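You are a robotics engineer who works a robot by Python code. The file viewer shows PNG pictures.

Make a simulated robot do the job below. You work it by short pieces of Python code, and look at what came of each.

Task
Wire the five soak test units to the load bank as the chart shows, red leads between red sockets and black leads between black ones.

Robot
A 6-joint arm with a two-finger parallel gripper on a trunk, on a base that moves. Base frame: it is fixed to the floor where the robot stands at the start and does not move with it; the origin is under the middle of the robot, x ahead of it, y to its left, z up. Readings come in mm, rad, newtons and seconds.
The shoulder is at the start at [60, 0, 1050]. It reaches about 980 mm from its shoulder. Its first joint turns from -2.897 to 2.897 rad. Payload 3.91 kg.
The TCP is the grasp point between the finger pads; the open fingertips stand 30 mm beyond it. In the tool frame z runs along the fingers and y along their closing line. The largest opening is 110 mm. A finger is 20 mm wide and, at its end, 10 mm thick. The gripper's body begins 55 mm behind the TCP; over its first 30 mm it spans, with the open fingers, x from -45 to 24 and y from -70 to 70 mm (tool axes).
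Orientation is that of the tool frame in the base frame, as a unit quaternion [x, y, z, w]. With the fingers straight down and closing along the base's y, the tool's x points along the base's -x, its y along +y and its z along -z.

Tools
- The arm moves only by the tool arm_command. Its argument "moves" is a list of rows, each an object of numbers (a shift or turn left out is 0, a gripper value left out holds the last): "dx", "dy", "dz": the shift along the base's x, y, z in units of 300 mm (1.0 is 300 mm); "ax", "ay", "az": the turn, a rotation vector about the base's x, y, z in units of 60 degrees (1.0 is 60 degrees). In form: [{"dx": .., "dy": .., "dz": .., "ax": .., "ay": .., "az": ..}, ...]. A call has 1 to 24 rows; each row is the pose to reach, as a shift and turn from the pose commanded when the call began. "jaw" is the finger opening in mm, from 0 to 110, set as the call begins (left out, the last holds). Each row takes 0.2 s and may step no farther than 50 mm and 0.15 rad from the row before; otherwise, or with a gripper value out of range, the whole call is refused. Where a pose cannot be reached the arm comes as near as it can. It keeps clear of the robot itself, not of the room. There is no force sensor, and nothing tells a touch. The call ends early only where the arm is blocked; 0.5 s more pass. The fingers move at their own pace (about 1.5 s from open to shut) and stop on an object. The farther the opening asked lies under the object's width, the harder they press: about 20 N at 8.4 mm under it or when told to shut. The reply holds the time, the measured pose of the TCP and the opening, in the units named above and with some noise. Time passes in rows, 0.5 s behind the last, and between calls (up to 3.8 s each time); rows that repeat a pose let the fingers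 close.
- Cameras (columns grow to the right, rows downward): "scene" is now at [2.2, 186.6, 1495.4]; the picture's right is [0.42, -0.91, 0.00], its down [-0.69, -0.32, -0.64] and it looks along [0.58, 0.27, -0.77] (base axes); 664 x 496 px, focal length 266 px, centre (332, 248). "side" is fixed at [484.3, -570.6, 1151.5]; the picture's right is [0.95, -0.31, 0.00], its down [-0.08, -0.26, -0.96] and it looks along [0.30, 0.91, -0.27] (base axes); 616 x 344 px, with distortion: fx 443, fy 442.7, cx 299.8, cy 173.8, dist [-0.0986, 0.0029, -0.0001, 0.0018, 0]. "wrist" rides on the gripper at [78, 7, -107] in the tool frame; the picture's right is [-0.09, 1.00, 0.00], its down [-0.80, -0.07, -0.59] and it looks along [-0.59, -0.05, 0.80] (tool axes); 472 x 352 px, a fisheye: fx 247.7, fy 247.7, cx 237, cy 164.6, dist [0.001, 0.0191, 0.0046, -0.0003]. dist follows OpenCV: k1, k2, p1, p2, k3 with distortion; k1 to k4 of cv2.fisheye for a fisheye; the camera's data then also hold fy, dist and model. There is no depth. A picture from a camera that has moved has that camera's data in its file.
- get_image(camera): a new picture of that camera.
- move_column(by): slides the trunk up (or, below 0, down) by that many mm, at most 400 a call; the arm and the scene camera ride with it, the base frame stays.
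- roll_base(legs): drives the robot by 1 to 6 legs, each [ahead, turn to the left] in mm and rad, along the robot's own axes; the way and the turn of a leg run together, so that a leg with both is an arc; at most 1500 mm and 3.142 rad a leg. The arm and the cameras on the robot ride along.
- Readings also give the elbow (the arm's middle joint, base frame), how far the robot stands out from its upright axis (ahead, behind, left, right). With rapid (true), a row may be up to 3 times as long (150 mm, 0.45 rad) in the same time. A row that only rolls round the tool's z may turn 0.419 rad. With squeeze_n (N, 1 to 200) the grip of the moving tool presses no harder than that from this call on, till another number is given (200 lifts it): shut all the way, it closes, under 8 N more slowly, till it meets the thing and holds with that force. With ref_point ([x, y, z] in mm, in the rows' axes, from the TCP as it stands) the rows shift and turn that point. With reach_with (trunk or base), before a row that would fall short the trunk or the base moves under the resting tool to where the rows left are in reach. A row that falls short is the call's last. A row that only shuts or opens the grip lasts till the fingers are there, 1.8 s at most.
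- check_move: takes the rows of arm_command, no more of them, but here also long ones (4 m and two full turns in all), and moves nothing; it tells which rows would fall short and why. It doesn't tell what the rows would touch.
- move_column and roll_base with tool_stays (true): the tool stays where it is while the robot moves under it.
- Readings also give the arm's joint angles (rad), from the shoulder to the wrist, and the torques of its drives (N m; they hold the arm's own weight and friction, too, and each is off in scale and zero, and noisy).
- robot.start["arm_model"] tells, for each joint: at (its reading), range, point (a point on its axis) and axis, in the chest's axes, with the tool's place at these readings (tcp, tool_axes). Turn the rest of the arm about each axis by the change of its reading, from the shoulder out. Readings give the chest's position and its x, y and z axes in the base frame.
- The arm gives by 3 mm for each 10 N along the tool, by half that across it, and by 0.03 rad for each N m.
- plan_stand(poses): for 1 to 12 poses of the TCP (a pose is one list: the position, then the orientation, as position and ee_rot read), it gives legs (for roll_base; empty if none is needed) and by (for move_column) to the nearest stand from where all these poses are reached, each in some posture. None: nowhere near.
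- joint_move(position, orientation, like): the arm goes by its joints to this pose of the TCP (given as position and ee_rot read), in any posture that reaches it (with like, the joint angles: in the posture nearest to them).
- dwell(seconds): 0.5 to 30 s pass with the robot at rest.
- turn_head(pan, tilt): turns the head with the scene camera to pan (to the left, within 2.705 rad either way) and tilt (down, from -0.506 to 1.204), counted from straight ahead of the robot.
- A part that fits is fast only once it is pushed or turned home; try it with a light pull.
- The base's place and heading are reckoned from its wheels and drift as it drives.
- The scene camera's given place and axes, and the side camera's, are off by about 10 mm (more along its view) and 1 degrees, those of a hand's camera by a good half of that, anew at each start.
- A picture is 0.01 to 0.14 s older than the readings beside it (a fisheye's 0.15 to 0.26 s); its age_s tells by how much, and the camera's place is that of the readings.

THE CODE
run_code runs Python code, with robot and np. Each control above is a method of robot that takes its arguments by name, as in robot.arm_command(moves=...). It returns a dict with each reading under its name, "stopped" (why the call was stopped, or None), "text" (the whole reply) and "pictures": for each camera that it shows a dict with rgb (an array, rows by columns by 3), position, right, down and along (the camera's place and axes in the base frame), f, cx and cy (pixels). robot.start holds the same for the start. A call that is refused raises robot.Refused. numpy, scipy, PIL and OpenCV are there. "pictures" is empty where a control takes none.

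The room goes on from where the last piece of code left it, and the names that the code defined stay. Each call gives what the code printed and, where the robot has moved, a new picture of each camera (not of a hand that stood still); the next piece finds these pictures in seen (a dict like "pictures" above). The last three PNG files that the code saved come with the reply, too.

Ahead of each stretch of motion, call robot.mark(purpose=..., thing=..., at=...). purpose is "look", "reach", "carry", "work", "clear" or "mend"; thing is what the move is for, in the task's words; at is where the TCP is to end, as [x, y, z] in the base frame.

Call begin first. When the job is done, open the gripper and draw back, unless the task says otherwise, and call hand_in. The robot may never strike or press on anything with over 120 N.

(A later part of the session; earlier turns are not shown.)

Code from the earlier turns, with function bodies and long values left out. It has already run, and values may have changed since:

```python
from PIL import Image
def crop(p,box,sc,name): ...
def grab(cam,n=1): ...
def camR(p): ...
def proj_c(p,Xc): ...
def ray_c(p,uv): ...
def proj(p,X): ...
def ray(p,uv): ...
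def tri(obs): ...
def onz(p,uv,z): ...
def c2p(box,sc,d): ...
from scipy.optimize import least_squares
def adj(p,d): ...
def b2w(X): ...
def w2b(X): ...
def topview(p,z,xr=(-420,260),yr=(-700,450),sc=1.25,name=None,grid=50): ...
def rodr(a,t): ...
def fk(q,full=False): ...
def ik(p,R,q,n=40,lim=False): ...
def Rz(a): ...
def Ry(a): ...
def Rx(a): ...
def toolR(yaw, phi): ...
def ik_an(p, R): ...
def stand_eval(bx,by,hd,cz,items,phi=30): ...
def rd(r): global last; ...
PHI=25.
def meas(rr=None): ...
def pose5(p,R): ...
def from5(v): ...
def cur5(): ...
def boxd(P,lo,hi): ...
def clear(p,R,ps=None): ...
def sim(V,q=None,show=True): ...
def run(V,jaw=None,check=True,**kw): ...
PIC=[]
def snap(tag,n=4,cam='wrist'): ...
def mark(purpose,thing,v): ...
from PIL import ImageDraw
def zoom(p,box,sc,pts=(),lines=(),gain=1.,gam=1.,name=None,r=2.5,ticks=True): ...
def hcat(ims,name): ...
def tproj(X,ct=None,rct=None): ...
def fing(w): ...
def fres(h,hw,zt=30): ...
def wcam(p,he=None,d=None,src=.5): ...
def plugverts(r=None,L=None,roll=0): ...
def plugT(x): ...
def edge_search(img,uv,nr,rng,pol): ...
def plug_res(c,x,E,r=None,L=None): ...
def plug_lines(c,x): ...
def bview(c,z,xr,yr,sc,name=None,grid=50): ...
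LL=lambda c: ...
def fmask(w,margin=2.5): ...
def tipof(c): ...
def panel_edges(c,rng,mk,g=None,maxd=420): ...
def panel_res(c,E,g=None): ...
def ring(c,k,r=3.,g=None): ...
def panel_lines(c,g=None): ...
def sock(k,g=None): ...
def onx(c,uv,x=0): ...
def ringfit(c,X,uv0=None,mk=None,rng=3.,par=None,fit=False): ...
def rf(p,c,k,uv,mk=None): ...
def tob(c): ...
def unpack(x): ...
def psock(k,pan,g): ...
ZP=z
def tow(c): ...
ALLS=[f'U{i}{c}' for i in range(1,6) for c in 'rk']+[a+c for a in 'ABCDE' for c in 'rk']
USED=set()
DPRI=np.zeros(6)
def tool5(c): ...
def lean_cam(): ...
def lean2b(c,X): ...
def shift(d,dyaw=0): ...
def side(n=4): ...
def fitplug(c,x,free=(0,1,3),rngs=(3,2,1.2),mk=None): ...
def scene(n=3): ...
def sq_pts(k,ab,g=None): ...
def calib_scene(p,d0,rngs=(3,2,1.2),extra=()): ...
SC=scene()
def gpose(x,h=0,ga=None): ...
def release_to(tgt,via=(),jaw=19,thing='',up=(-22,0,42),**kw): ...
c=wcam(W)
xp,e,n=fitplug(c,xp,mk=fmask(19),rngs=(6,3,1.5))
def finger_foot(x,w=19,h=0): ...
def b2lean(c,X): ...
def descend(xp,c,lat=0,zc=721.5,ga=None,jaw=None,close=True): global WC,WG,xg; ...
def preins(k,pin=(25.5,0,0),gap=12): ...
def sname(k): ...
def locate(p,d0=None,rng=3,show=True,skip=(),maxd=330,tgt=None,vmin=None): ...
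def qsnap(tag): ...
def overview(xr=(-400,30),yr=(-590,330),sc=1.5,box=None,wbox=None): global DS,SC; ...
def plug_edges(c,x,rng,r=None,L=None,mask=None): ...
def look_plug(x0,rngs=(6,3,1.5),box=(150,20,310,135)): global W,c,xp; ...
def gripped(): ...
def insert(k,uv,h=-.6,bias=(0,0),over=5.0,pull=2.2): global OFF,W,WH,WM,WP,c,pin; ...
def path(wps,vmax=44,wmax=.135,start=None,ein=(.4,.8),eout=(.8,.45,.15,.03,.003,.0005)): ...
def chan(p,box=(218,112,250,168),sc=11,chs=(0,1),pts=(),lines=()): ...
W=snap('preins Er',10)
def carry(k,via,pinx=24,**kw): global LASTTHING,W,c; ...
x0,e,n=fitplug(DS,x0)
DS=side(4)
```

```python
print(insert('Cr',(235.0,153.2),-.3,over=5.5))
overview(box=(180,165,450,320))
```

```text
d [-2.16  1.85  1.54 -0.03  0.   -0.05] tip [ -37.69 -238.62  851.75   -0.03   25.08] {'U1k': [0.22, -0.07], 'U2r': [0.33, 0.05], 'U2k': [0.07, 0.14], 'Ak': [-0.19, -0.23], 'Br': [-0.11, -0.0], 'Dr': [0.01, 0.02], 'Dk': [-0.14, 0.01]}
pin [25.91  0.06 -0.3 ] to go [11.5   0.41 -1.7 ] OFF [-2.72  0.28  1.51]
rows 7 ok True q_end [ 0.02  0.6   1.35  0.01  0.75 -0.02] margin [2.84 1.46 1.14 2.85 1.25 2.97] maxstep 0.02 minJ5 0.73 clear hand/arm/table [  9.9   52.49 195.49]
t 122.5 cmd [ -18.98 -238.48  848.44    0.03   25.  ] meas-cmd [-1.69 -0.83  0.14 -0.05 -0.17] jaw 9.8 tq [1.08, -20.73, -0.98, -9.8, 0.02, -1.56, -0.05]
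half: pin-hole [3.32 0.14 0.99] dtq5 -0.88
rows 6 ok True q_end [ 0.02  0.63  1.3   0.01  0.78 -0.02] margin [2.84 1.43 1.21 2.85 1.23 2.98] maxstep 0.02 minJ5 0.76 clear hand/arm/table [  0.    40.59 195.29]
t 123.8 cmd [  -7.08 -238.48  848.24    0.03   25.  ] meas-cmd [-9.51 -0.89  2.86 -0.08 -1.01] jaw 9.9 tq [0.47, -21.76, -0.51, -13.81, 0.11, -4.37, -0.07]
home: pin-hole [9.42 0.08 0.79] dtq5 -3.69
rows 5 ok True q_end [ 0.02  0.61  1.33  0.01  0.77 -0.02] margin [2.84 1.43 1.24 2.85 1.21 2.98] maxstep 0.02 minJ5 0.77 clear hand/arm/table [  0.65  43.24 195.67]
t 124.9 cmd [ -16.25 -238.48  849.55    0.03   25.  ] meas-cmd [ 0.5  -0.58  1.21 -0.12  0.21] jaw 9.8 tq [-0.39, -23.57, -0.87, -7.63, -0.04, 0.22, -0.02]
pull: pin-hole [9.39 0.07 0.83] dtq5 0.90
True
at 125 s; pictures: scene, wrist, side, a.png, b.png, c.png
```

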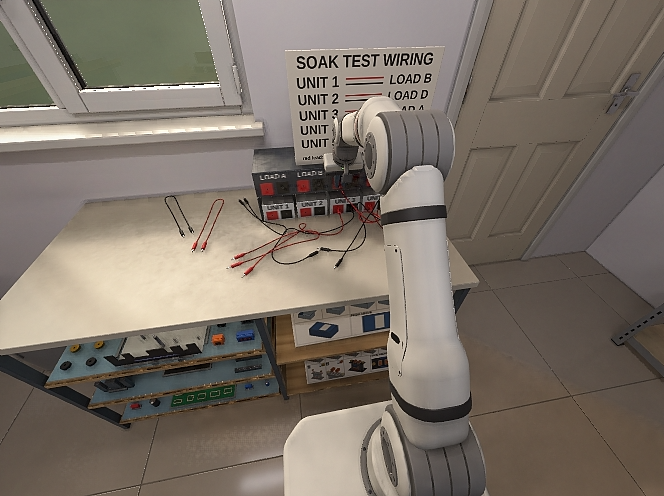

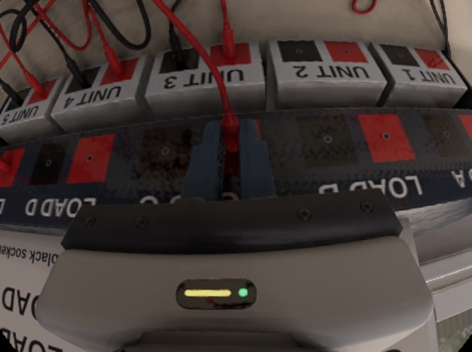

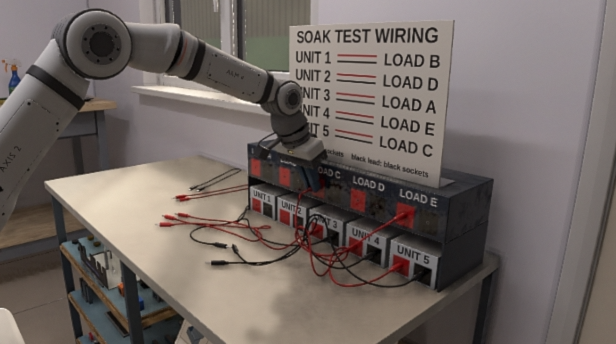

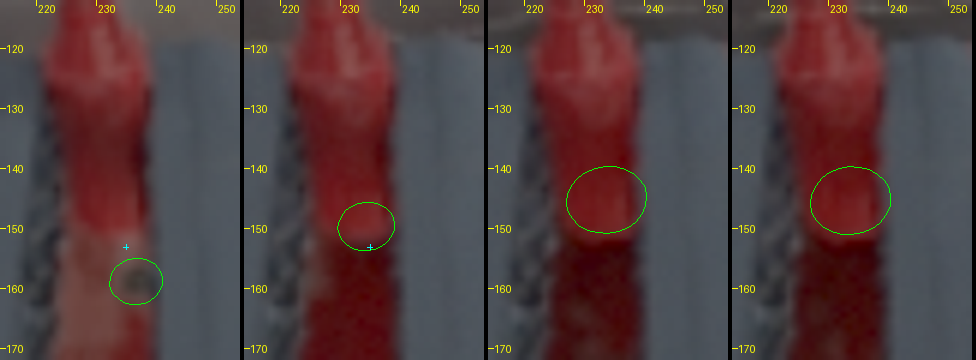

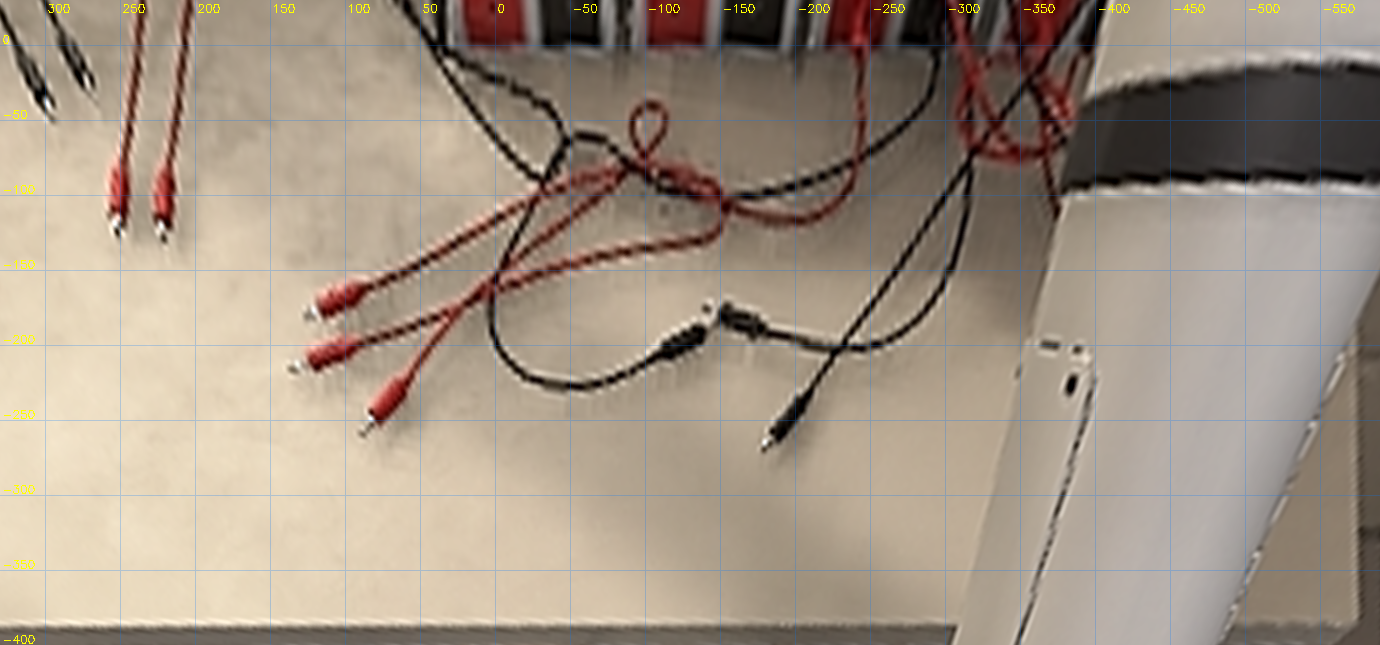

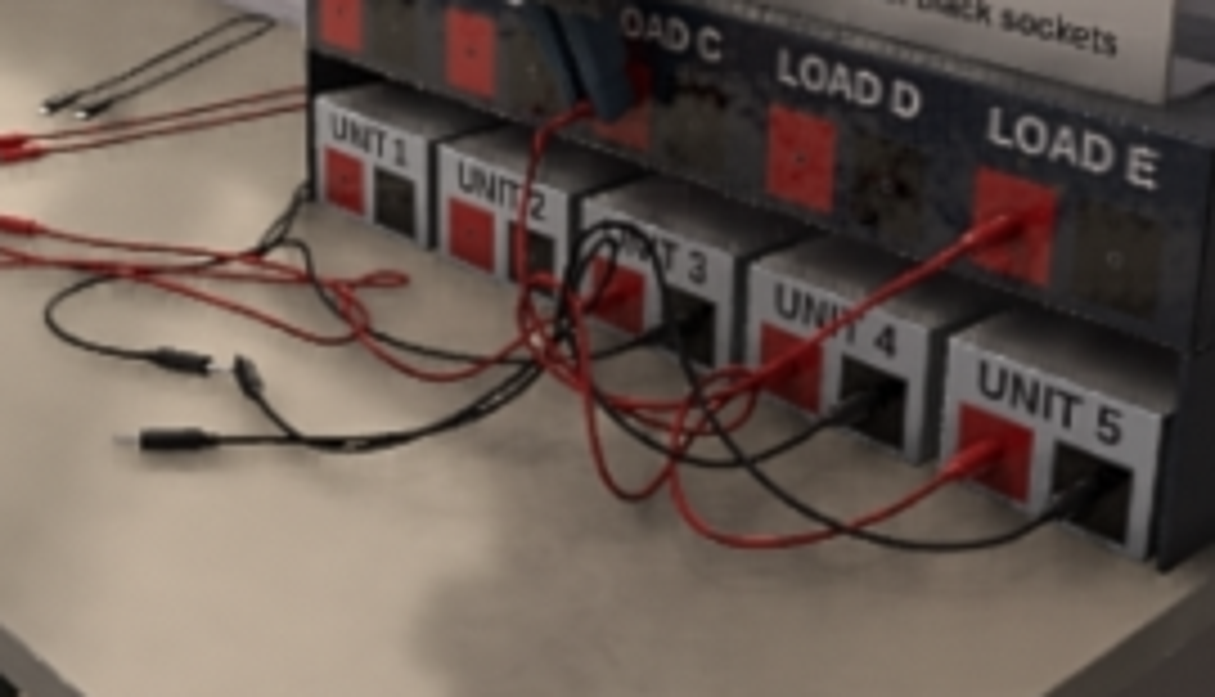

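```python
x0,e,n=fitplug(SC,[-262,-183,ZP,142]); print(x0,e,n)
release_to(gpose(x0,38),via=[(-150,-205,870,60,PHI),(-240,-192,800,128,PHI)],thing="free plug of unit 5's black lead")
look_plug(x0)
```

```text
[-259.38 -187.38  724.58  139.54    0.  ] 0.4093181716432928 16
t 126.0 cmd [ -16.25 -238.48  849.55    0.03   25.  ] meas-cmd [-1.31 -1.4   0.91 -0.12  0.21] jaw 18.8 tq [0.71, -22.26, -0.68, -9.03, -0.04, -0.65, -0.03]
rows 25 ok True q_end [ 0.06  0.56  1.68  0.27  1.27 -2.62] margin [2.73 1.46 0.89 2.37 0.71 0.38] maxstep 0.20 minJ5 0.75 clear hand/arm/table [ 14.01  56.59 109.64]
t 131.2 cmd [-249.87 -195.49  762.58  139.54   25.  ] meas-cmd [-1.78  0.19  0.12 -0.08 -0.02] jaw 18.8 tq [0.71, -20.19, -0.97, -6.98, 0.18, 0.17, -0.05]
cam in tool (meas) [  80.38    8.72 -106.86] (cmd) [  78.94   10.14 -106.35] rot [ 0.02 -0.21 -0.08] [ 0.01 -0.07  0.02]
plug [-261.06 -186.19  724.58  140.23    0.  ] rms 0.25 61 tip [-251.72 -196.76  762.5   139.53   25.  ] pitch-free [-261.17 -186.11  724.58  140.35    1.04]
at 131 s; pictures: scene, wrist, side, a.png
```

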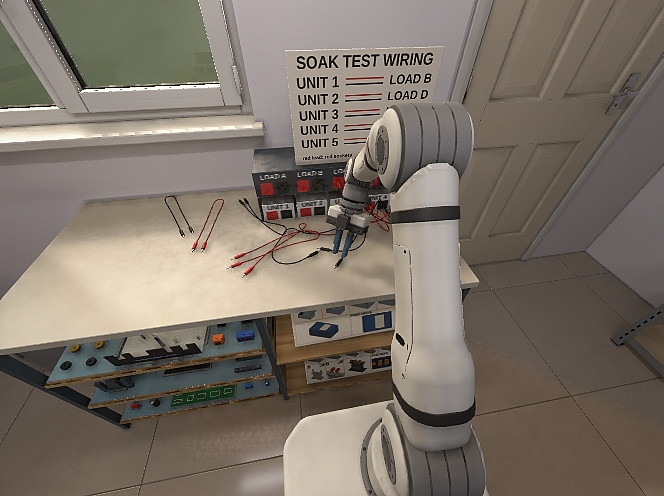

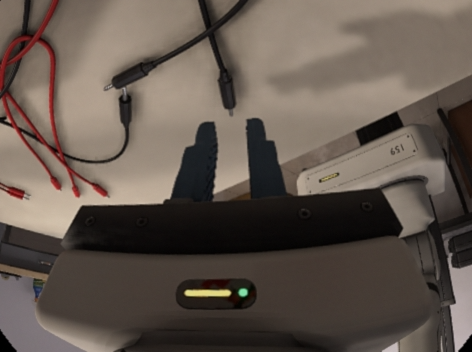

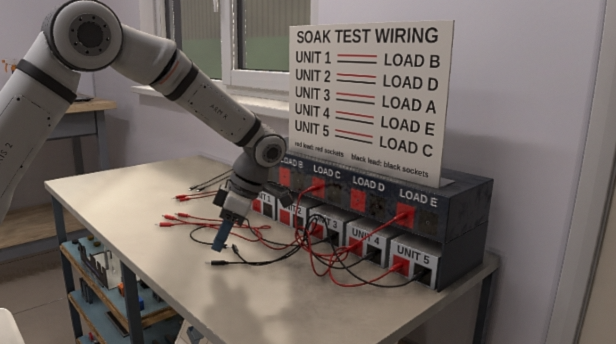

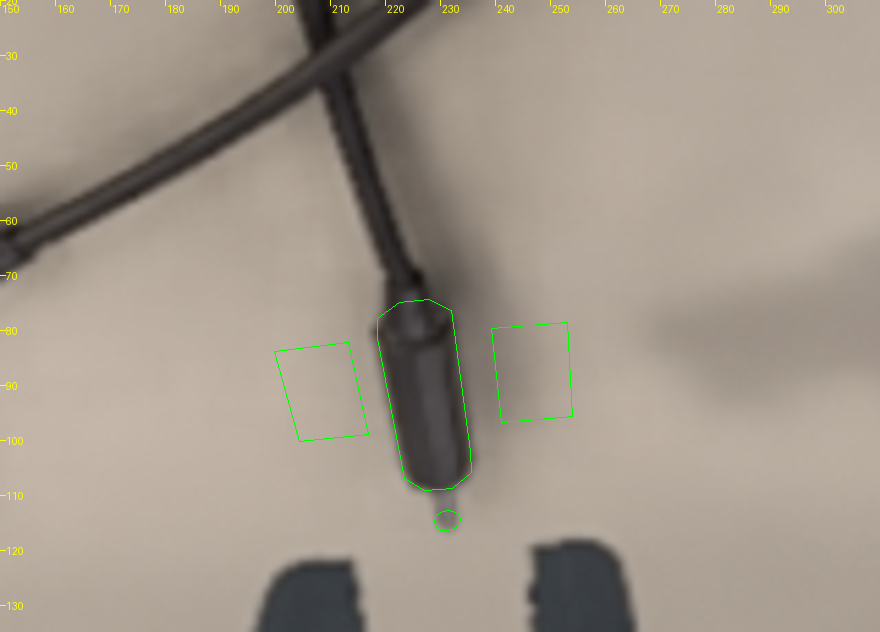

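```python
xk5=xp.copy()
f=onz(c,[(113,83),(147,68)],ZP+2); xk4=np.r_[f[0,:2],ZP,np.degrees(np.arctan2(*(f[0]-f[1])[1::-1]))]; xk4,e,n=fitplug(c,xk4,rngs=(3,2,1.2)); print(xk4,e,n)
f=onz(c,[(125,97),(126,122)],ZP+2); xk3=np.r_[f[0,:2],ZP,np.degrees(np.arctan2(*(f[0]-f[1])[1::-1]))]; xk3,e,n=fitplug(c,xk3,rngs=(3,2,1.2)); print(xk3,e,n)
print(fitplug(c,xk4,free=(0,1,3,4)))
im=bview(c,ZP,(-240,-140),(-215,-95),7,grid=10); T=lambda P:[( (-95-p[1])*7,(-140-p[0])*7) for p in P]
im=Image.fromarray(im); d=ImageDraw.Draw(im)
for ff in finger_foot(xk4): d.line(T(ff),fill=(0,255,0))
for xx in (xk3,xk4):
    t,R=plugT(xx); d.line(T(np.array([[13,0,0],[0,0,0],[0,4.75,0],[-27,4.75,0],[-27,-4.75,0],[0,-4.75,0],[0,0,0]])@R.T+t),fill=(255,255,0))
im.save('a.png')
```

```text
[-180.45 -150.2   724.58   66.25    0.  ] 0.20043803618548742 67
[-193.46 -138.41  724.58  -63.84    0.  ] 0.4642149310849286 49
(array([-180.48, -150.29,  724.58,   66.65,   -0.7 ]), np.float64(0.19945572850106558), 68)
at 131 s; pictures: a.png
```

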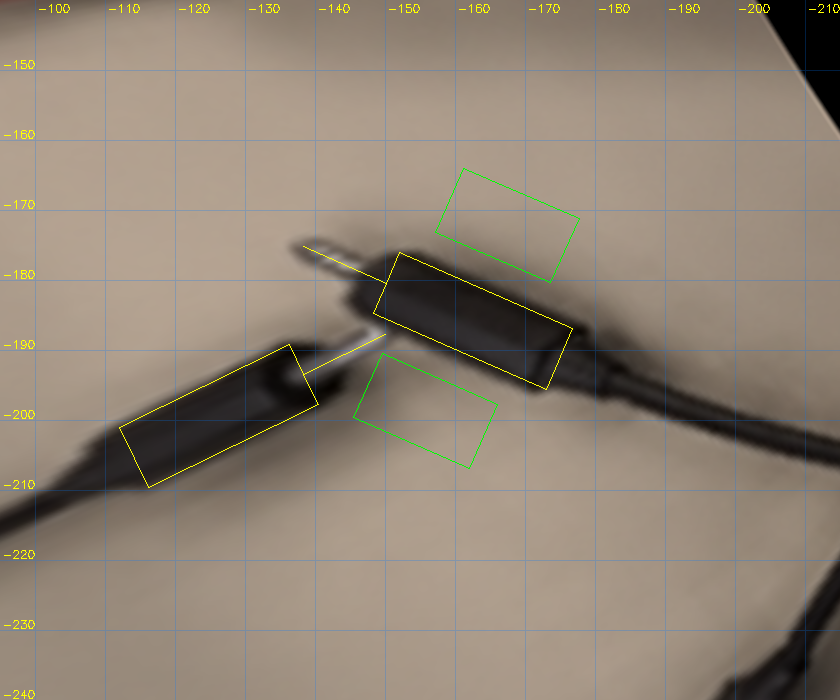

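```python
mark('reach',"free plug of unit 4's black lead",gpose(xk4,0,14.5))
run(path([gpose(xk4,32,14.5)])); look_plug(xk4)
```

```text
rows 15 ok True q_end [ 0.05  0.46  1.87  0.62  0.75 -1.65] margin [2.77 1.5  0.7  2.24 0.74 0.38] maxstep 0.11 minJ5 0.75 clear hand/arm/table [120.47 128.29 103.64]
t 134.3 cmd [-186.29 -163.48  756.58   66.25   25.  ] meas-cmd [-1.2  -1.81  0.21  0.1  -0.09] jaw 18.8 tq [0.87, -17.94, -0.68, -7.41, 0.32, -0.13, -0.02]
cam in tool (meas) [  79.54    7.41 -105.51] (cmd) [  81.18    7.54 -106.74] rot [-0.05 -0.04  0.03] [-0.14 -0.13  0.07]
plug [-177.88 -151.22  724.58   65.47    0.  ] rms 0.22 61 tip [-187.84 -165.45  756.07   66.38   24.89] pitch-free [-178.   -151.48  724.58   65.31   -2.12]
at 134 s; pictures: scene, wrist, side, a.png
```

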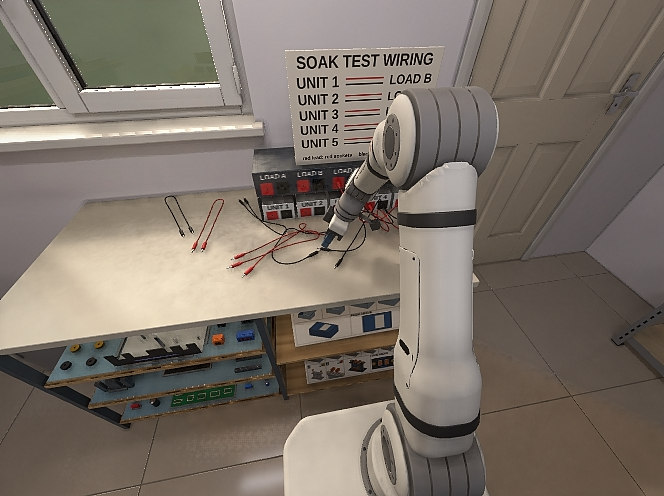

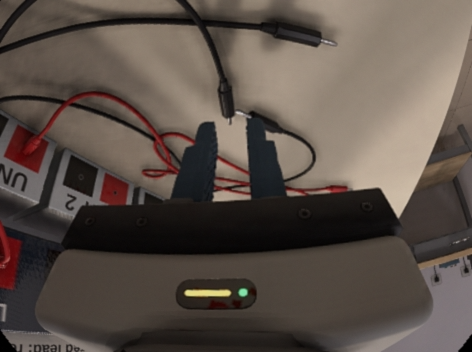

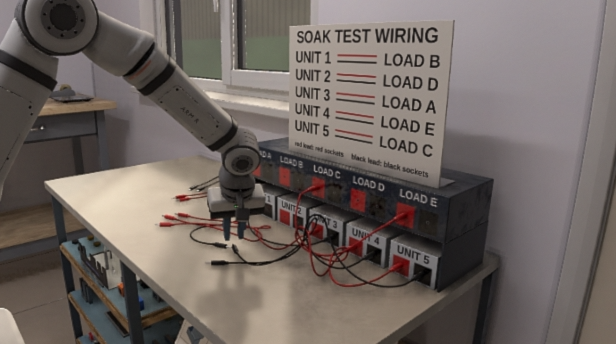

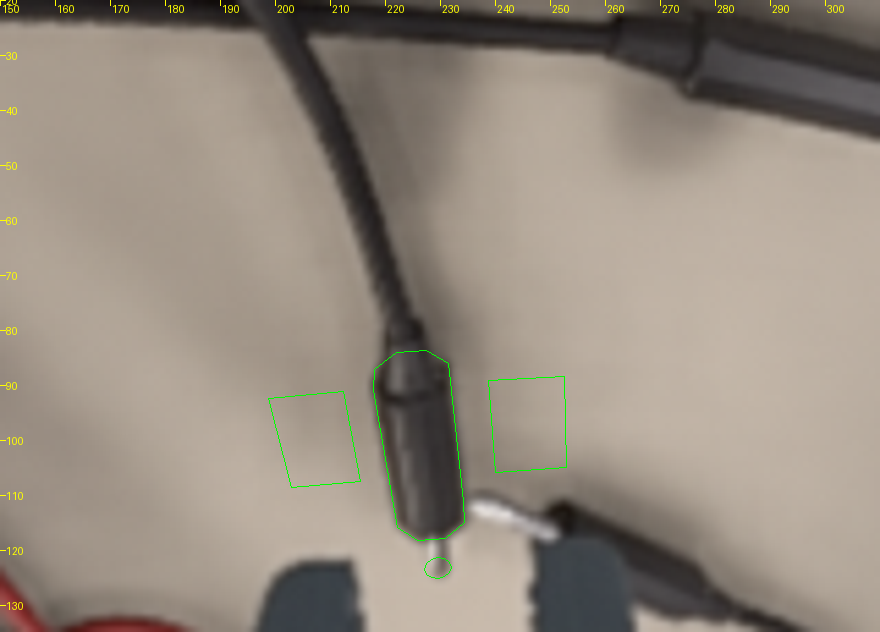

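```python
cg=descend(xp,c,lat=0,zc=721.0,ga=13.8)
if gripped(): carry('Ek',[cur5()+[-6,-8,48,-3,0],(-225,-290,860,45,PHI),(-170,-460,868,18,PHI),(-80,-520,856,3,PHI)],pinx=26)
overview(box=(180,165,450,320))
```

```text
rows 7 ok True q_end [ 0.05  0.53  1.88  0.67  0.68 -1.71] margin [2.81 1.53 0.69 2.19 1.26 1.3 ] maxstep 0.03 minJ5 0.68 clear hand/arm/table [124.26 151.25  68.05]
t 135.8 cmd [-182.05 -161.8   721.     65.47   25.  ] meas-cmd [-1.49 -1.46  2.23  0.26  0.08] jaw 19.1 tq [1.03, -15.42, -0.8, -4.8, -0.2, -0.41, -0.07]
cam in tool (meas) [  78.39    7.42 -106.5 ] (cmd) [  79.45    7.88 -109.22] rot [-0.07  0.01 -0.19] [ 0.02 -0.14  0.1 ]
tip [-183.76 -163.16  723.18   65.68   25.05] plug [-179.4  -152.27  724.58   65.56    0.  ] rms 0.41 64 in hand [11.72  0.51  1.4 ] dyaw -0.1
t 136.6 cmd [-182.05 -161.8   721.     65.47   25.  ] meas-cmd [-1.94 -1.5   2.26  0.3   0.24] jaw 9.9 tq [1.41, -15.14, -0.81, -4.96, -0.08, -0.79, -0.07]
cam in tool (meas) [  77.81    5.67 -107.11] (cmd) [  79.42    6.18 -109.76] rot [-0.05 -0.02 -0.12] [ 0.18 -0.29  0.03]
rows 18 ok True q_end [ 0.46  0.76  1.07  0.24  0.93 -0.57] margin [2.35 1.3  0.65 2.19 1.08 1.29] maxstep 0.15 minJ5 0.69 clear hand/arm/table [26.51 69.08 84.98]
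t 140.6 cmd [ -35.57 -526.99  849.77   -0.     25.  ] meas-cmd [-1.54 -0.64  1.12  0.28 -0.11] jaw 9.9 tq [0.53, -24.6, -0.4, -8.98, 0.11, -0.54, -0.02]
cam in tool (meas) [  77.85    5.33 -104.67] (cmd) [  78.53    3.82 -106.51] rot [ 0.17 -0.03 -0.06] [ 0.04 -0.35 -0.06]
d [-0.16  0.56  0.66  0.04 -0.01  0.02] tip [ -36.45 -527.84  851.05    0.29   24.99] {'Dr': [0.01, 0.0]}
at 141 s; pictures: scene, wrist, side, a.png, b.png, c.png
```

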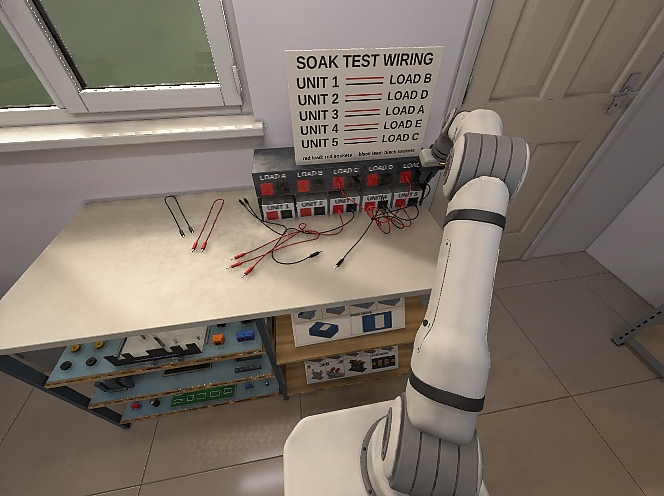

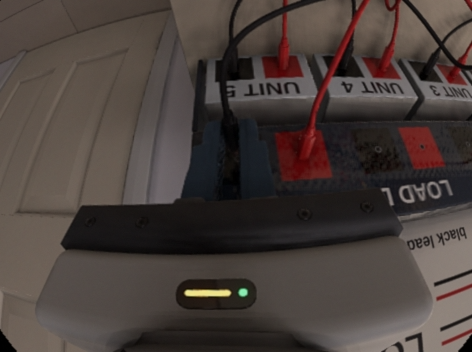

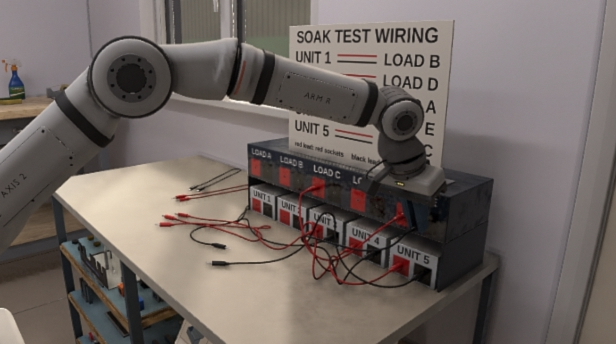

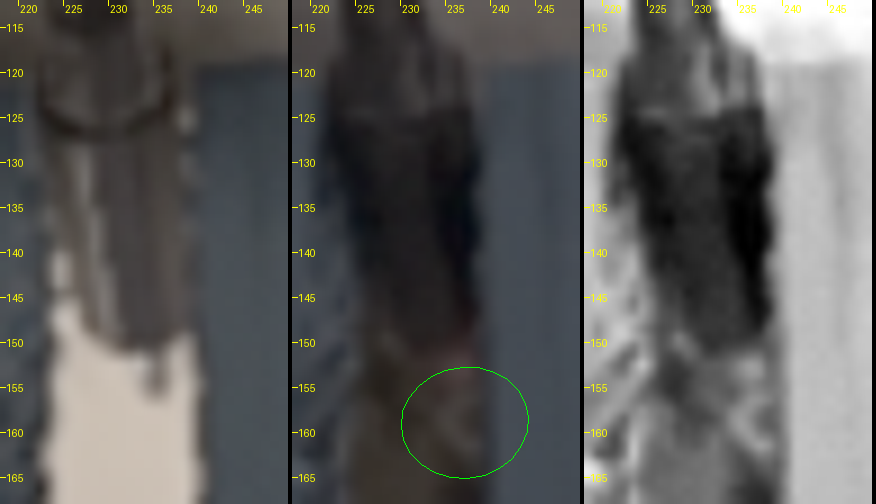

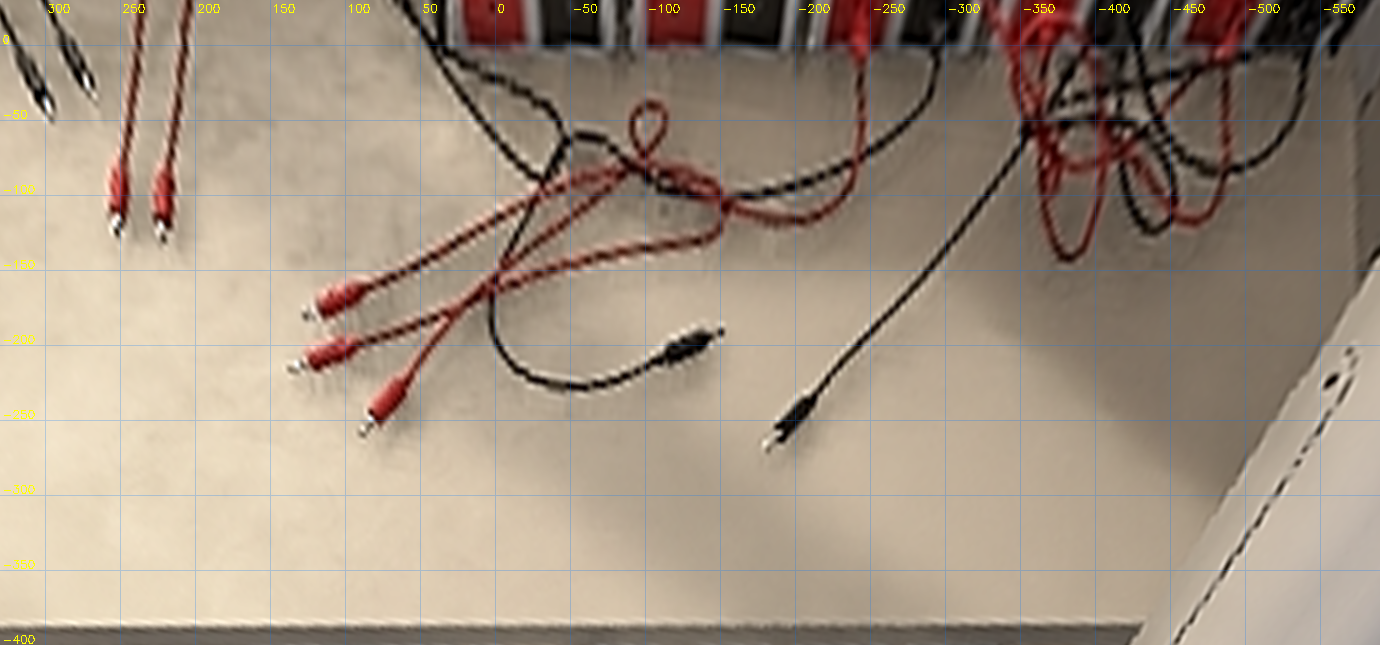

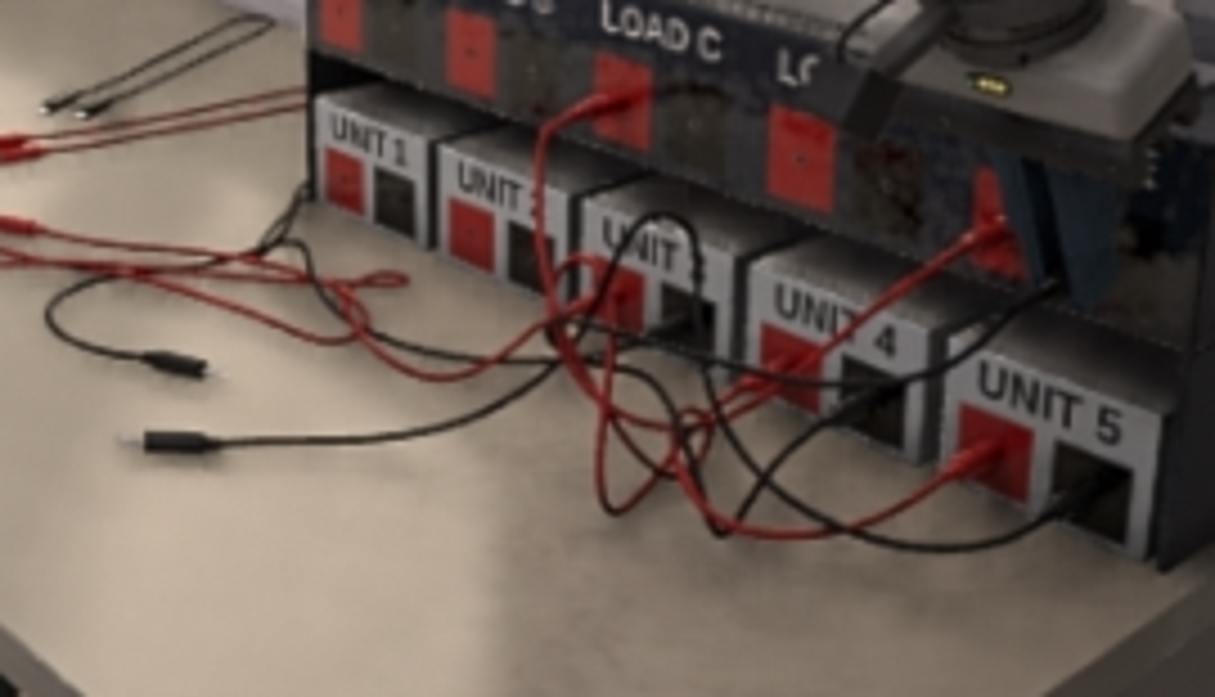

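```python
_loc_rings=locate
def locate(p,d0=None,rng=3,show=True,skip=(),maxd=330,tgt=None,vmin=None):
    d=np.array(DPRI if d0 is None else d0,float); mk=fmask(p['last']['gripper_width'],1.); mk0=fmask(p['last']['gripper_width'],0.5); mke=fmask(p['last']['gripper_width'],2.5)
    for it in range(2):
        c=wcam(p,None,d); h={}
        for k in ALLS:
            if k in USED or k in skip or np.linalg.norm(sock(k)-c['position'])>maxd: continue
            if k==tgt:
                r=ringfit(c,sock(k),mk=lambda u:mk0(u)&(u[...,1]>vmin),rng=2 if it==0 else 1) if proj(c,sock(k))[0,0]<238 else None
            else:
                if mk(ring(c,k,3.5)).mean()<.95: continue
                r=ringfit(c,sock(k),mk=mk,rng=rng if it==0 else 1)
            if r is not None and r[2]>12 and r[1]<.09*r[2]+1: h[k]=r[0]
        E=panel_edges(c,rng if it==0 else 1.2,lambda u:mke(u)&~((u[...,0]>218)&(u[...,0]<242)&(u[...,1]<168)),None,300)
        X=np.array([sock(k) for k in h]).reshape(-1,3); U=np.array(list(h.values())).reshape(-1,2)
        def res(d):
            c=wcam(p,None,d); return np.r_[(proj(c,X)-U).ravel()/.15 if h else [],panel_res(c,E)/.6 if E else [],(d-DPRI)/[1.5,1.5,1.5,.003,.003,.003]]
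        so=least_squares(res,d,loss='soft_l1',x_scale='jac'); d=so.x
    c=wcam(p,None,d); p['holes']=h; p['d']=d; p['E']=E
    if show: print('d',d*[1,1,1,57.3,57.3,57.3],'tip',tool5(c),{k:(proj(c,sock(k))[0]-u).round(1).tolist() for k,u in h.items()},'edges',sum(len(v[0]) for v in E.values()),'%.2f'%(np.median(np.abs(panel_res(c,E))) if E else -1))
    return c,d,h
DPRI=np.array([-1.2,.5,1.,0,0,0])
U_=set(USED)
for p in PIC:
    if p['tag'] in('preins U3r','preins Er','preins Cr','preins U4r'):
        d_old=p.get('d'); USED=set(k for k in U_ if k not in p.get('holes',{}))
        if d_old is not None: print(p['tag'],d_old[:3],locate(p,d_old,show=False)[1][:3])
USED=U_
c,d,h=locate(W); print(proj(c,sock('Ek')))
W2_=snap('x',16); hcat([zoom(W2_,(222,140,250,170),14,gam=.5,gain=1.5,lines=[ring(c,'Ek',4.5)])]+chan(W2_,(222,140,250,170),14,(0,1)),'a.png')
```

```text
preins U4r [-1.36  0.32  0.7 ] [-1.17  0.12  0.45]
preins Er [-1.5  -0.02  1.38] [-1.    0.08  1.25]
preins Er [-1.27  0.12  1.16] [-0.77  0.04  1.01]
preins U3r [-1.43  2.68  1.63] [-1.99  2.62  1.5 ]
preins Cr [-2.16  1.85  1.54] [-2.    1.22  1.57]
d [-0.27 -0.49  1.07  0.1   0.06  0.16] tip [ -36.59 -528.82  851.44    0.43   24.92] {'Dr': [0.2, -0.2]} edges 202 0.20
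[[238.34 158.5 ]]
cam in tool (meas) [  77.85    5.33 -104.67] (cmd) [  78.53    3.82 -106.51] rot [ 0.16 -0.04 -0.06] [ 0.03 -0.35 -0.07]
at 141 s; pictures: a.png
```

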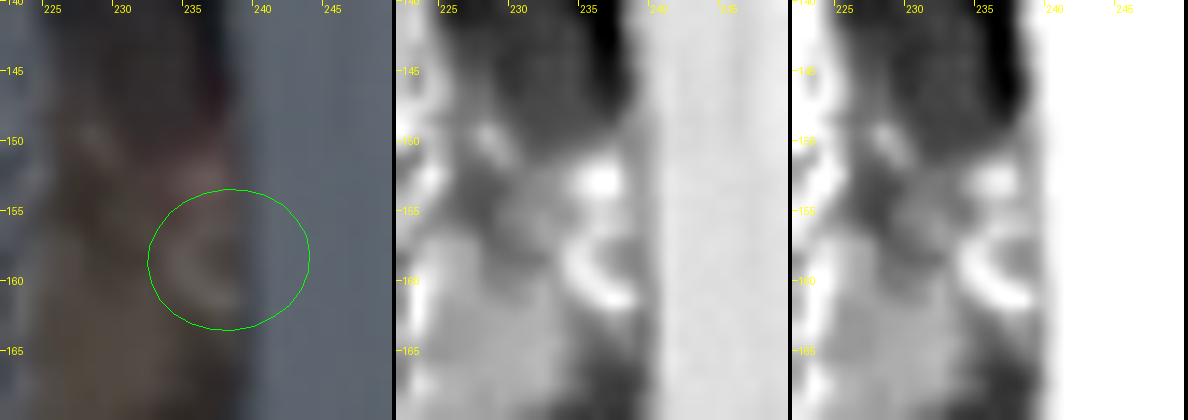

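```python
print(insert('Ek',(235.4,153.9),-.2,over=5.5))
```

```text
d [-0.27 -0.49  1.07  0.11  0.06  0.16] tip [ -36.59 -528.83  851.44    0.43   24.92] {'Dr': [0.2, -0.2]} edges 202 0.20
pin [26.78  0.28 -0.2 ] to go [ 9.53  1.63 -1.43] OFF [-1.02 -1.83  1.67]
rows 6 ok True q_end [ 0.45  0.79  1.01  0.22  0.95 -0.54] margin [2.39 1.26 0.97 2.62 1.05 2.43] maxstep 0.03 minJ5 0.93 clear hand/arm/table [ 12.29  55.04 195.3 ]
t 142.3 cmd [ -21.54 -525.36  848.24   -0.43   25.  ] meas-cmd [-1.24  0.02  1.27  0.35 -0.01] jaw 9.9 tq [0.72, -24.42, -0.77, -8.44, 0.08, -1.13, 0.02]
half: pin-hole [3.57 0.29 0.59] dtq5 -0.59
rows 6 ok True q_end [ 0.45  0.83  0.93  0.22  0.98 -0.52] margin [2.41 1.22 0.9  2.63 1.02 2.46] maxstep 0.03 minJ5 0.96 clear hand/arm/table [  0.39  43.14 195.1 ]
t 143.6 cmd [  -9.64 -525.36  848.04   -0.43   25.  ] meas-cmd [-5.75  0.83  1.52  0.36 -0.69] jaw 9.9 tq [-0.59, -24.69, -0.54, -12.22, 0.7, -3.37, -0.05]
home: pin-hole [11.04  0.38  0.57] dtq5 -2.83
rows 5 ok True q_end [ 0.45  0.81  0.98  0.22  0.97 -0.53] margin [2.41 1.23 0.91 2.64 1.01 2.47] maxstep 0.02 minJ5 0.97 clear hand/arm/table [  2.57  45.33 195.39]
t 144.7 cmd [ -17.19 -525.36  849.04   -0.43   25.  ] meas-cmd [1.95 0.44 0.04 0.36 0.34] jaw 9.9 tq [2.68, -25.65, -0.5, -8.12, -0.43, -0.02, -0.13]
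pull: pin-hole [11.01  0.37  0.63] dtq5 0.52
True
at 145 s; pictures: scene, wrist, side, a.png
```

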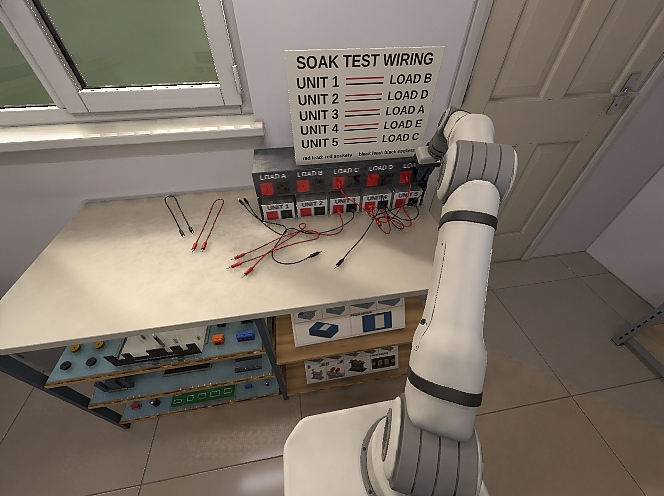

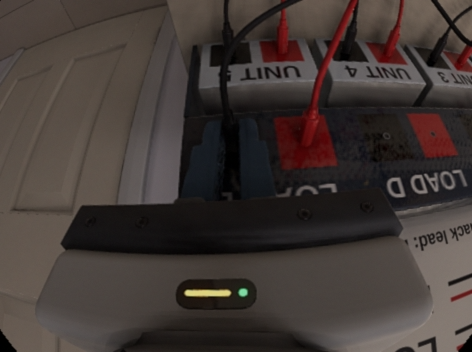

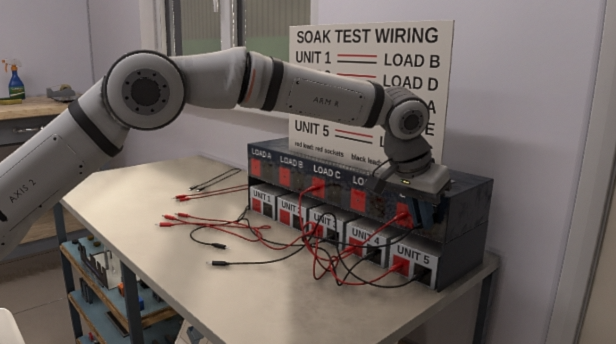

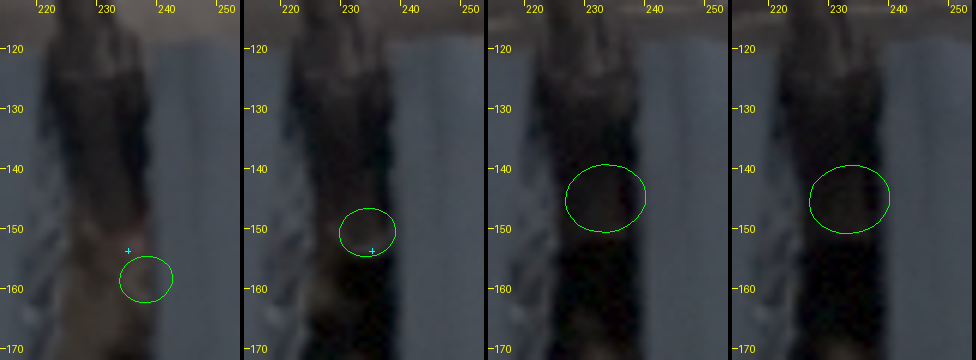

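```python
x0,e,n=fitplug(SC,[-259,-187,ZP,138]); print(x0,e,n)
release_to(gpose(x0,38),via=[(-170,-390,890,55,PHI),(-240,-220,810,122,PHI)],thing="free plug of unit 5's black lead")
look_plug(x0)
```

```text
[-259.65 -189.17  724.58  137.9     0.  ] 0.3676346228685114 18
t 145.7 cmd [ -17.19 -525.36  849.04   -0.43   25.  ] meas-cmd [-0.94 -1.16  0.63 -0.15  0.29] jaw 18.8 tq [0.1, -25.05, -0.48, -9.06, 0.09, -0.54, -0.03]
rows 25 ok True q_end [ 0.07  0.56  1.68  0.28  1.26 -2.6 ] margin [2.37 1.26 0.88 2.39 0.71 0.4 ] maxstep 0.17 minJ5 0.96 clear hand/arm/table [ 14.57  57.33 109.64]
t 151.0 cmd [-250.37 -197.55  762.58  137.9    25.  ] meas-cmd [-0.48 -1.41  0.33  0.06 -0.  ] jaw 18.8 tq [0.44, -20.13, -0.61, -6.92, 0.23, 0.2, -0.07]
cam in tool (meas) [  78.47    7.61 -106.2 ] (cmd) [  78.86    8.73 -106.76] rot [ 0.02 -0.03 -0.02] [ 0.01 -0.11 -0.05]
plug [-259.76 -189.01  724.58  135.09    0.  ] rms 0.18 60 tip [-251.15 -199.14  762.81  137.97   25.01] pitch-free [-259.7  -189.07  724.58  135.07   -0.72]
at 151 s; pictures: scene, wrist, side, a.png
```

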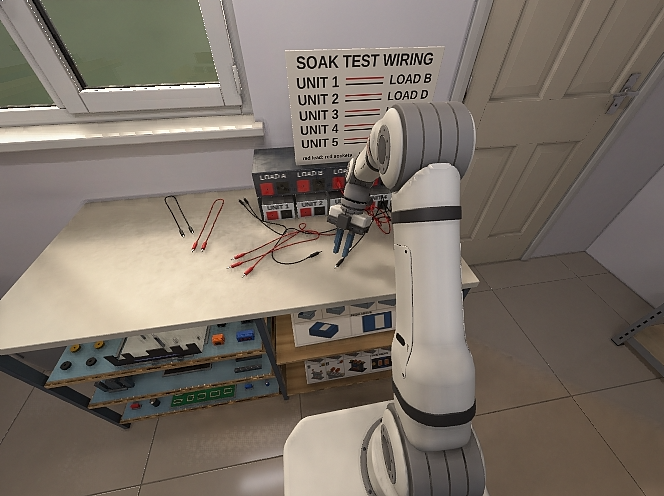

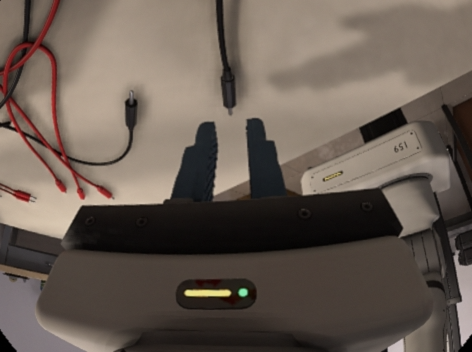

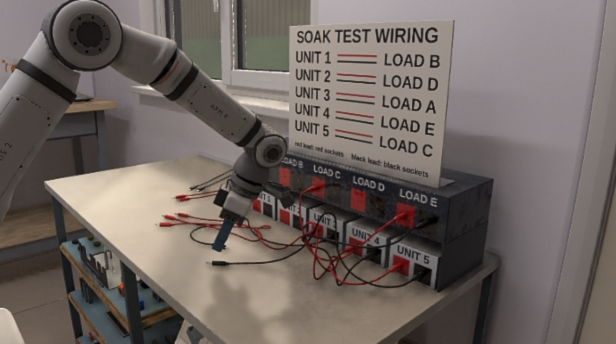

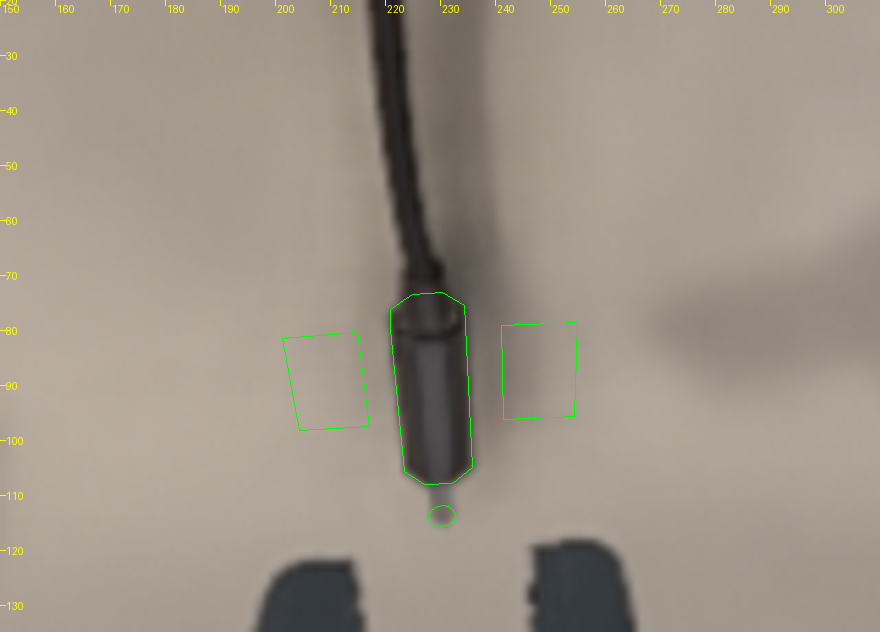

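```python
cg=descend(xp,c,lat=0,zc=721.0,ga=13.2)
if gripped(): carry('Ck',[cur5()+[0,0,45,-6,0],(-215,-215,850,78,PHI),(-120,-268,880,22,PHI),(-62,-287,862,2,PHI)],pinx=25.5)
overview(box=(180,165,450,320))
```

```text
rows 8 ok True q_end [ 0.07  0.61  1.72  0.31  1.17 -2.6 ] margin [2.79 1.45 0.85 2.56 0.74 0.4 ] maxstep 0.03 minJ5 1.17 clear hand/arm/table [122.71 122.58  68.05]
t 152.7 cmd [-249.63 -196.73  721.    135.09   25.  ] meas-cmd [-1.34 -1.64  1.83  0.14  0.09] jaw 18.7 tq [0.76, -17.68, -0.72, -5.56, -0.1, -0.37, -0.04]
cam in tool (meas) [  77.52    8.35 -106.62] (cmd) [  77.16   10.   -108.26] rot [ 0.11  0.14 -0.11] [ 0.19 -0.04 -0.13]
tip [-251.67 -198.38  723.21  135.14   25.15] plug [-259.1  -189.95  724.58  134.97    0.  ] rms 0.33 65 in hand [11.22 -0.73  1.34] dyaw -0.2
t 153.5 cmd [-249.63 -196.73  721.    135.09   25.  ] meas-cmd [-1.24 -1.94  1.83  0.01  0.11] jaw 10.1 tq [0.46, -17.3, -0.32, -5.24, 0.09, -0.37, -0.11]
cam in tool (meas) [  77.5     7.98 -106.66] (cmd) [  77.43   10.21 -108.39] rot [ 0.1  -0.   -0.12] [ 0.21 -0.02 -0.13]
rows 24 ok True q_end [ 0.1   0.56  1.42  0.06  0.73 -0.13] margin [2.69 1.45 0.78 2.35 0.78 0.4 ] maxstep 0.19 minJ5 0.72 clear hand/arm/table [27.7  70.27 85.19]
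t 158.5 cmd [ -36.77 -286.99  849.61   -0.     25.  ] meas-cmd [-1.12 -1.14  0.53 -0.16  0.14] jaw 10.0 tq [0.3, -21.78, -0.55, -8.96, -0.1, -0.58, -0.04]
cam in tool (meas) [  78.67    5.26 -105.53] (cmd) [  79.77    4.74 -106.28] rot [-0.05 -0.09 -0.01] [0.1  0.12 0.05]
d [-1.39  1.16  1.58  0.12 -0.    0.37] tip [ -39.18 -287.58  851.19    0.24   25.12] {'U2r': [0.4, -0.1], 'U2k': [0.1, -0.1], 'Br': [0.1, -0.4], 'Bk': [-0.2, -0.3], 'Dr': [0.1, -0.1], 'Dk': [-0.2, -0.1]} edges 391 0.22
at 158 s; pictures: scene, wrist, side, a.png, b.png, c.png
```

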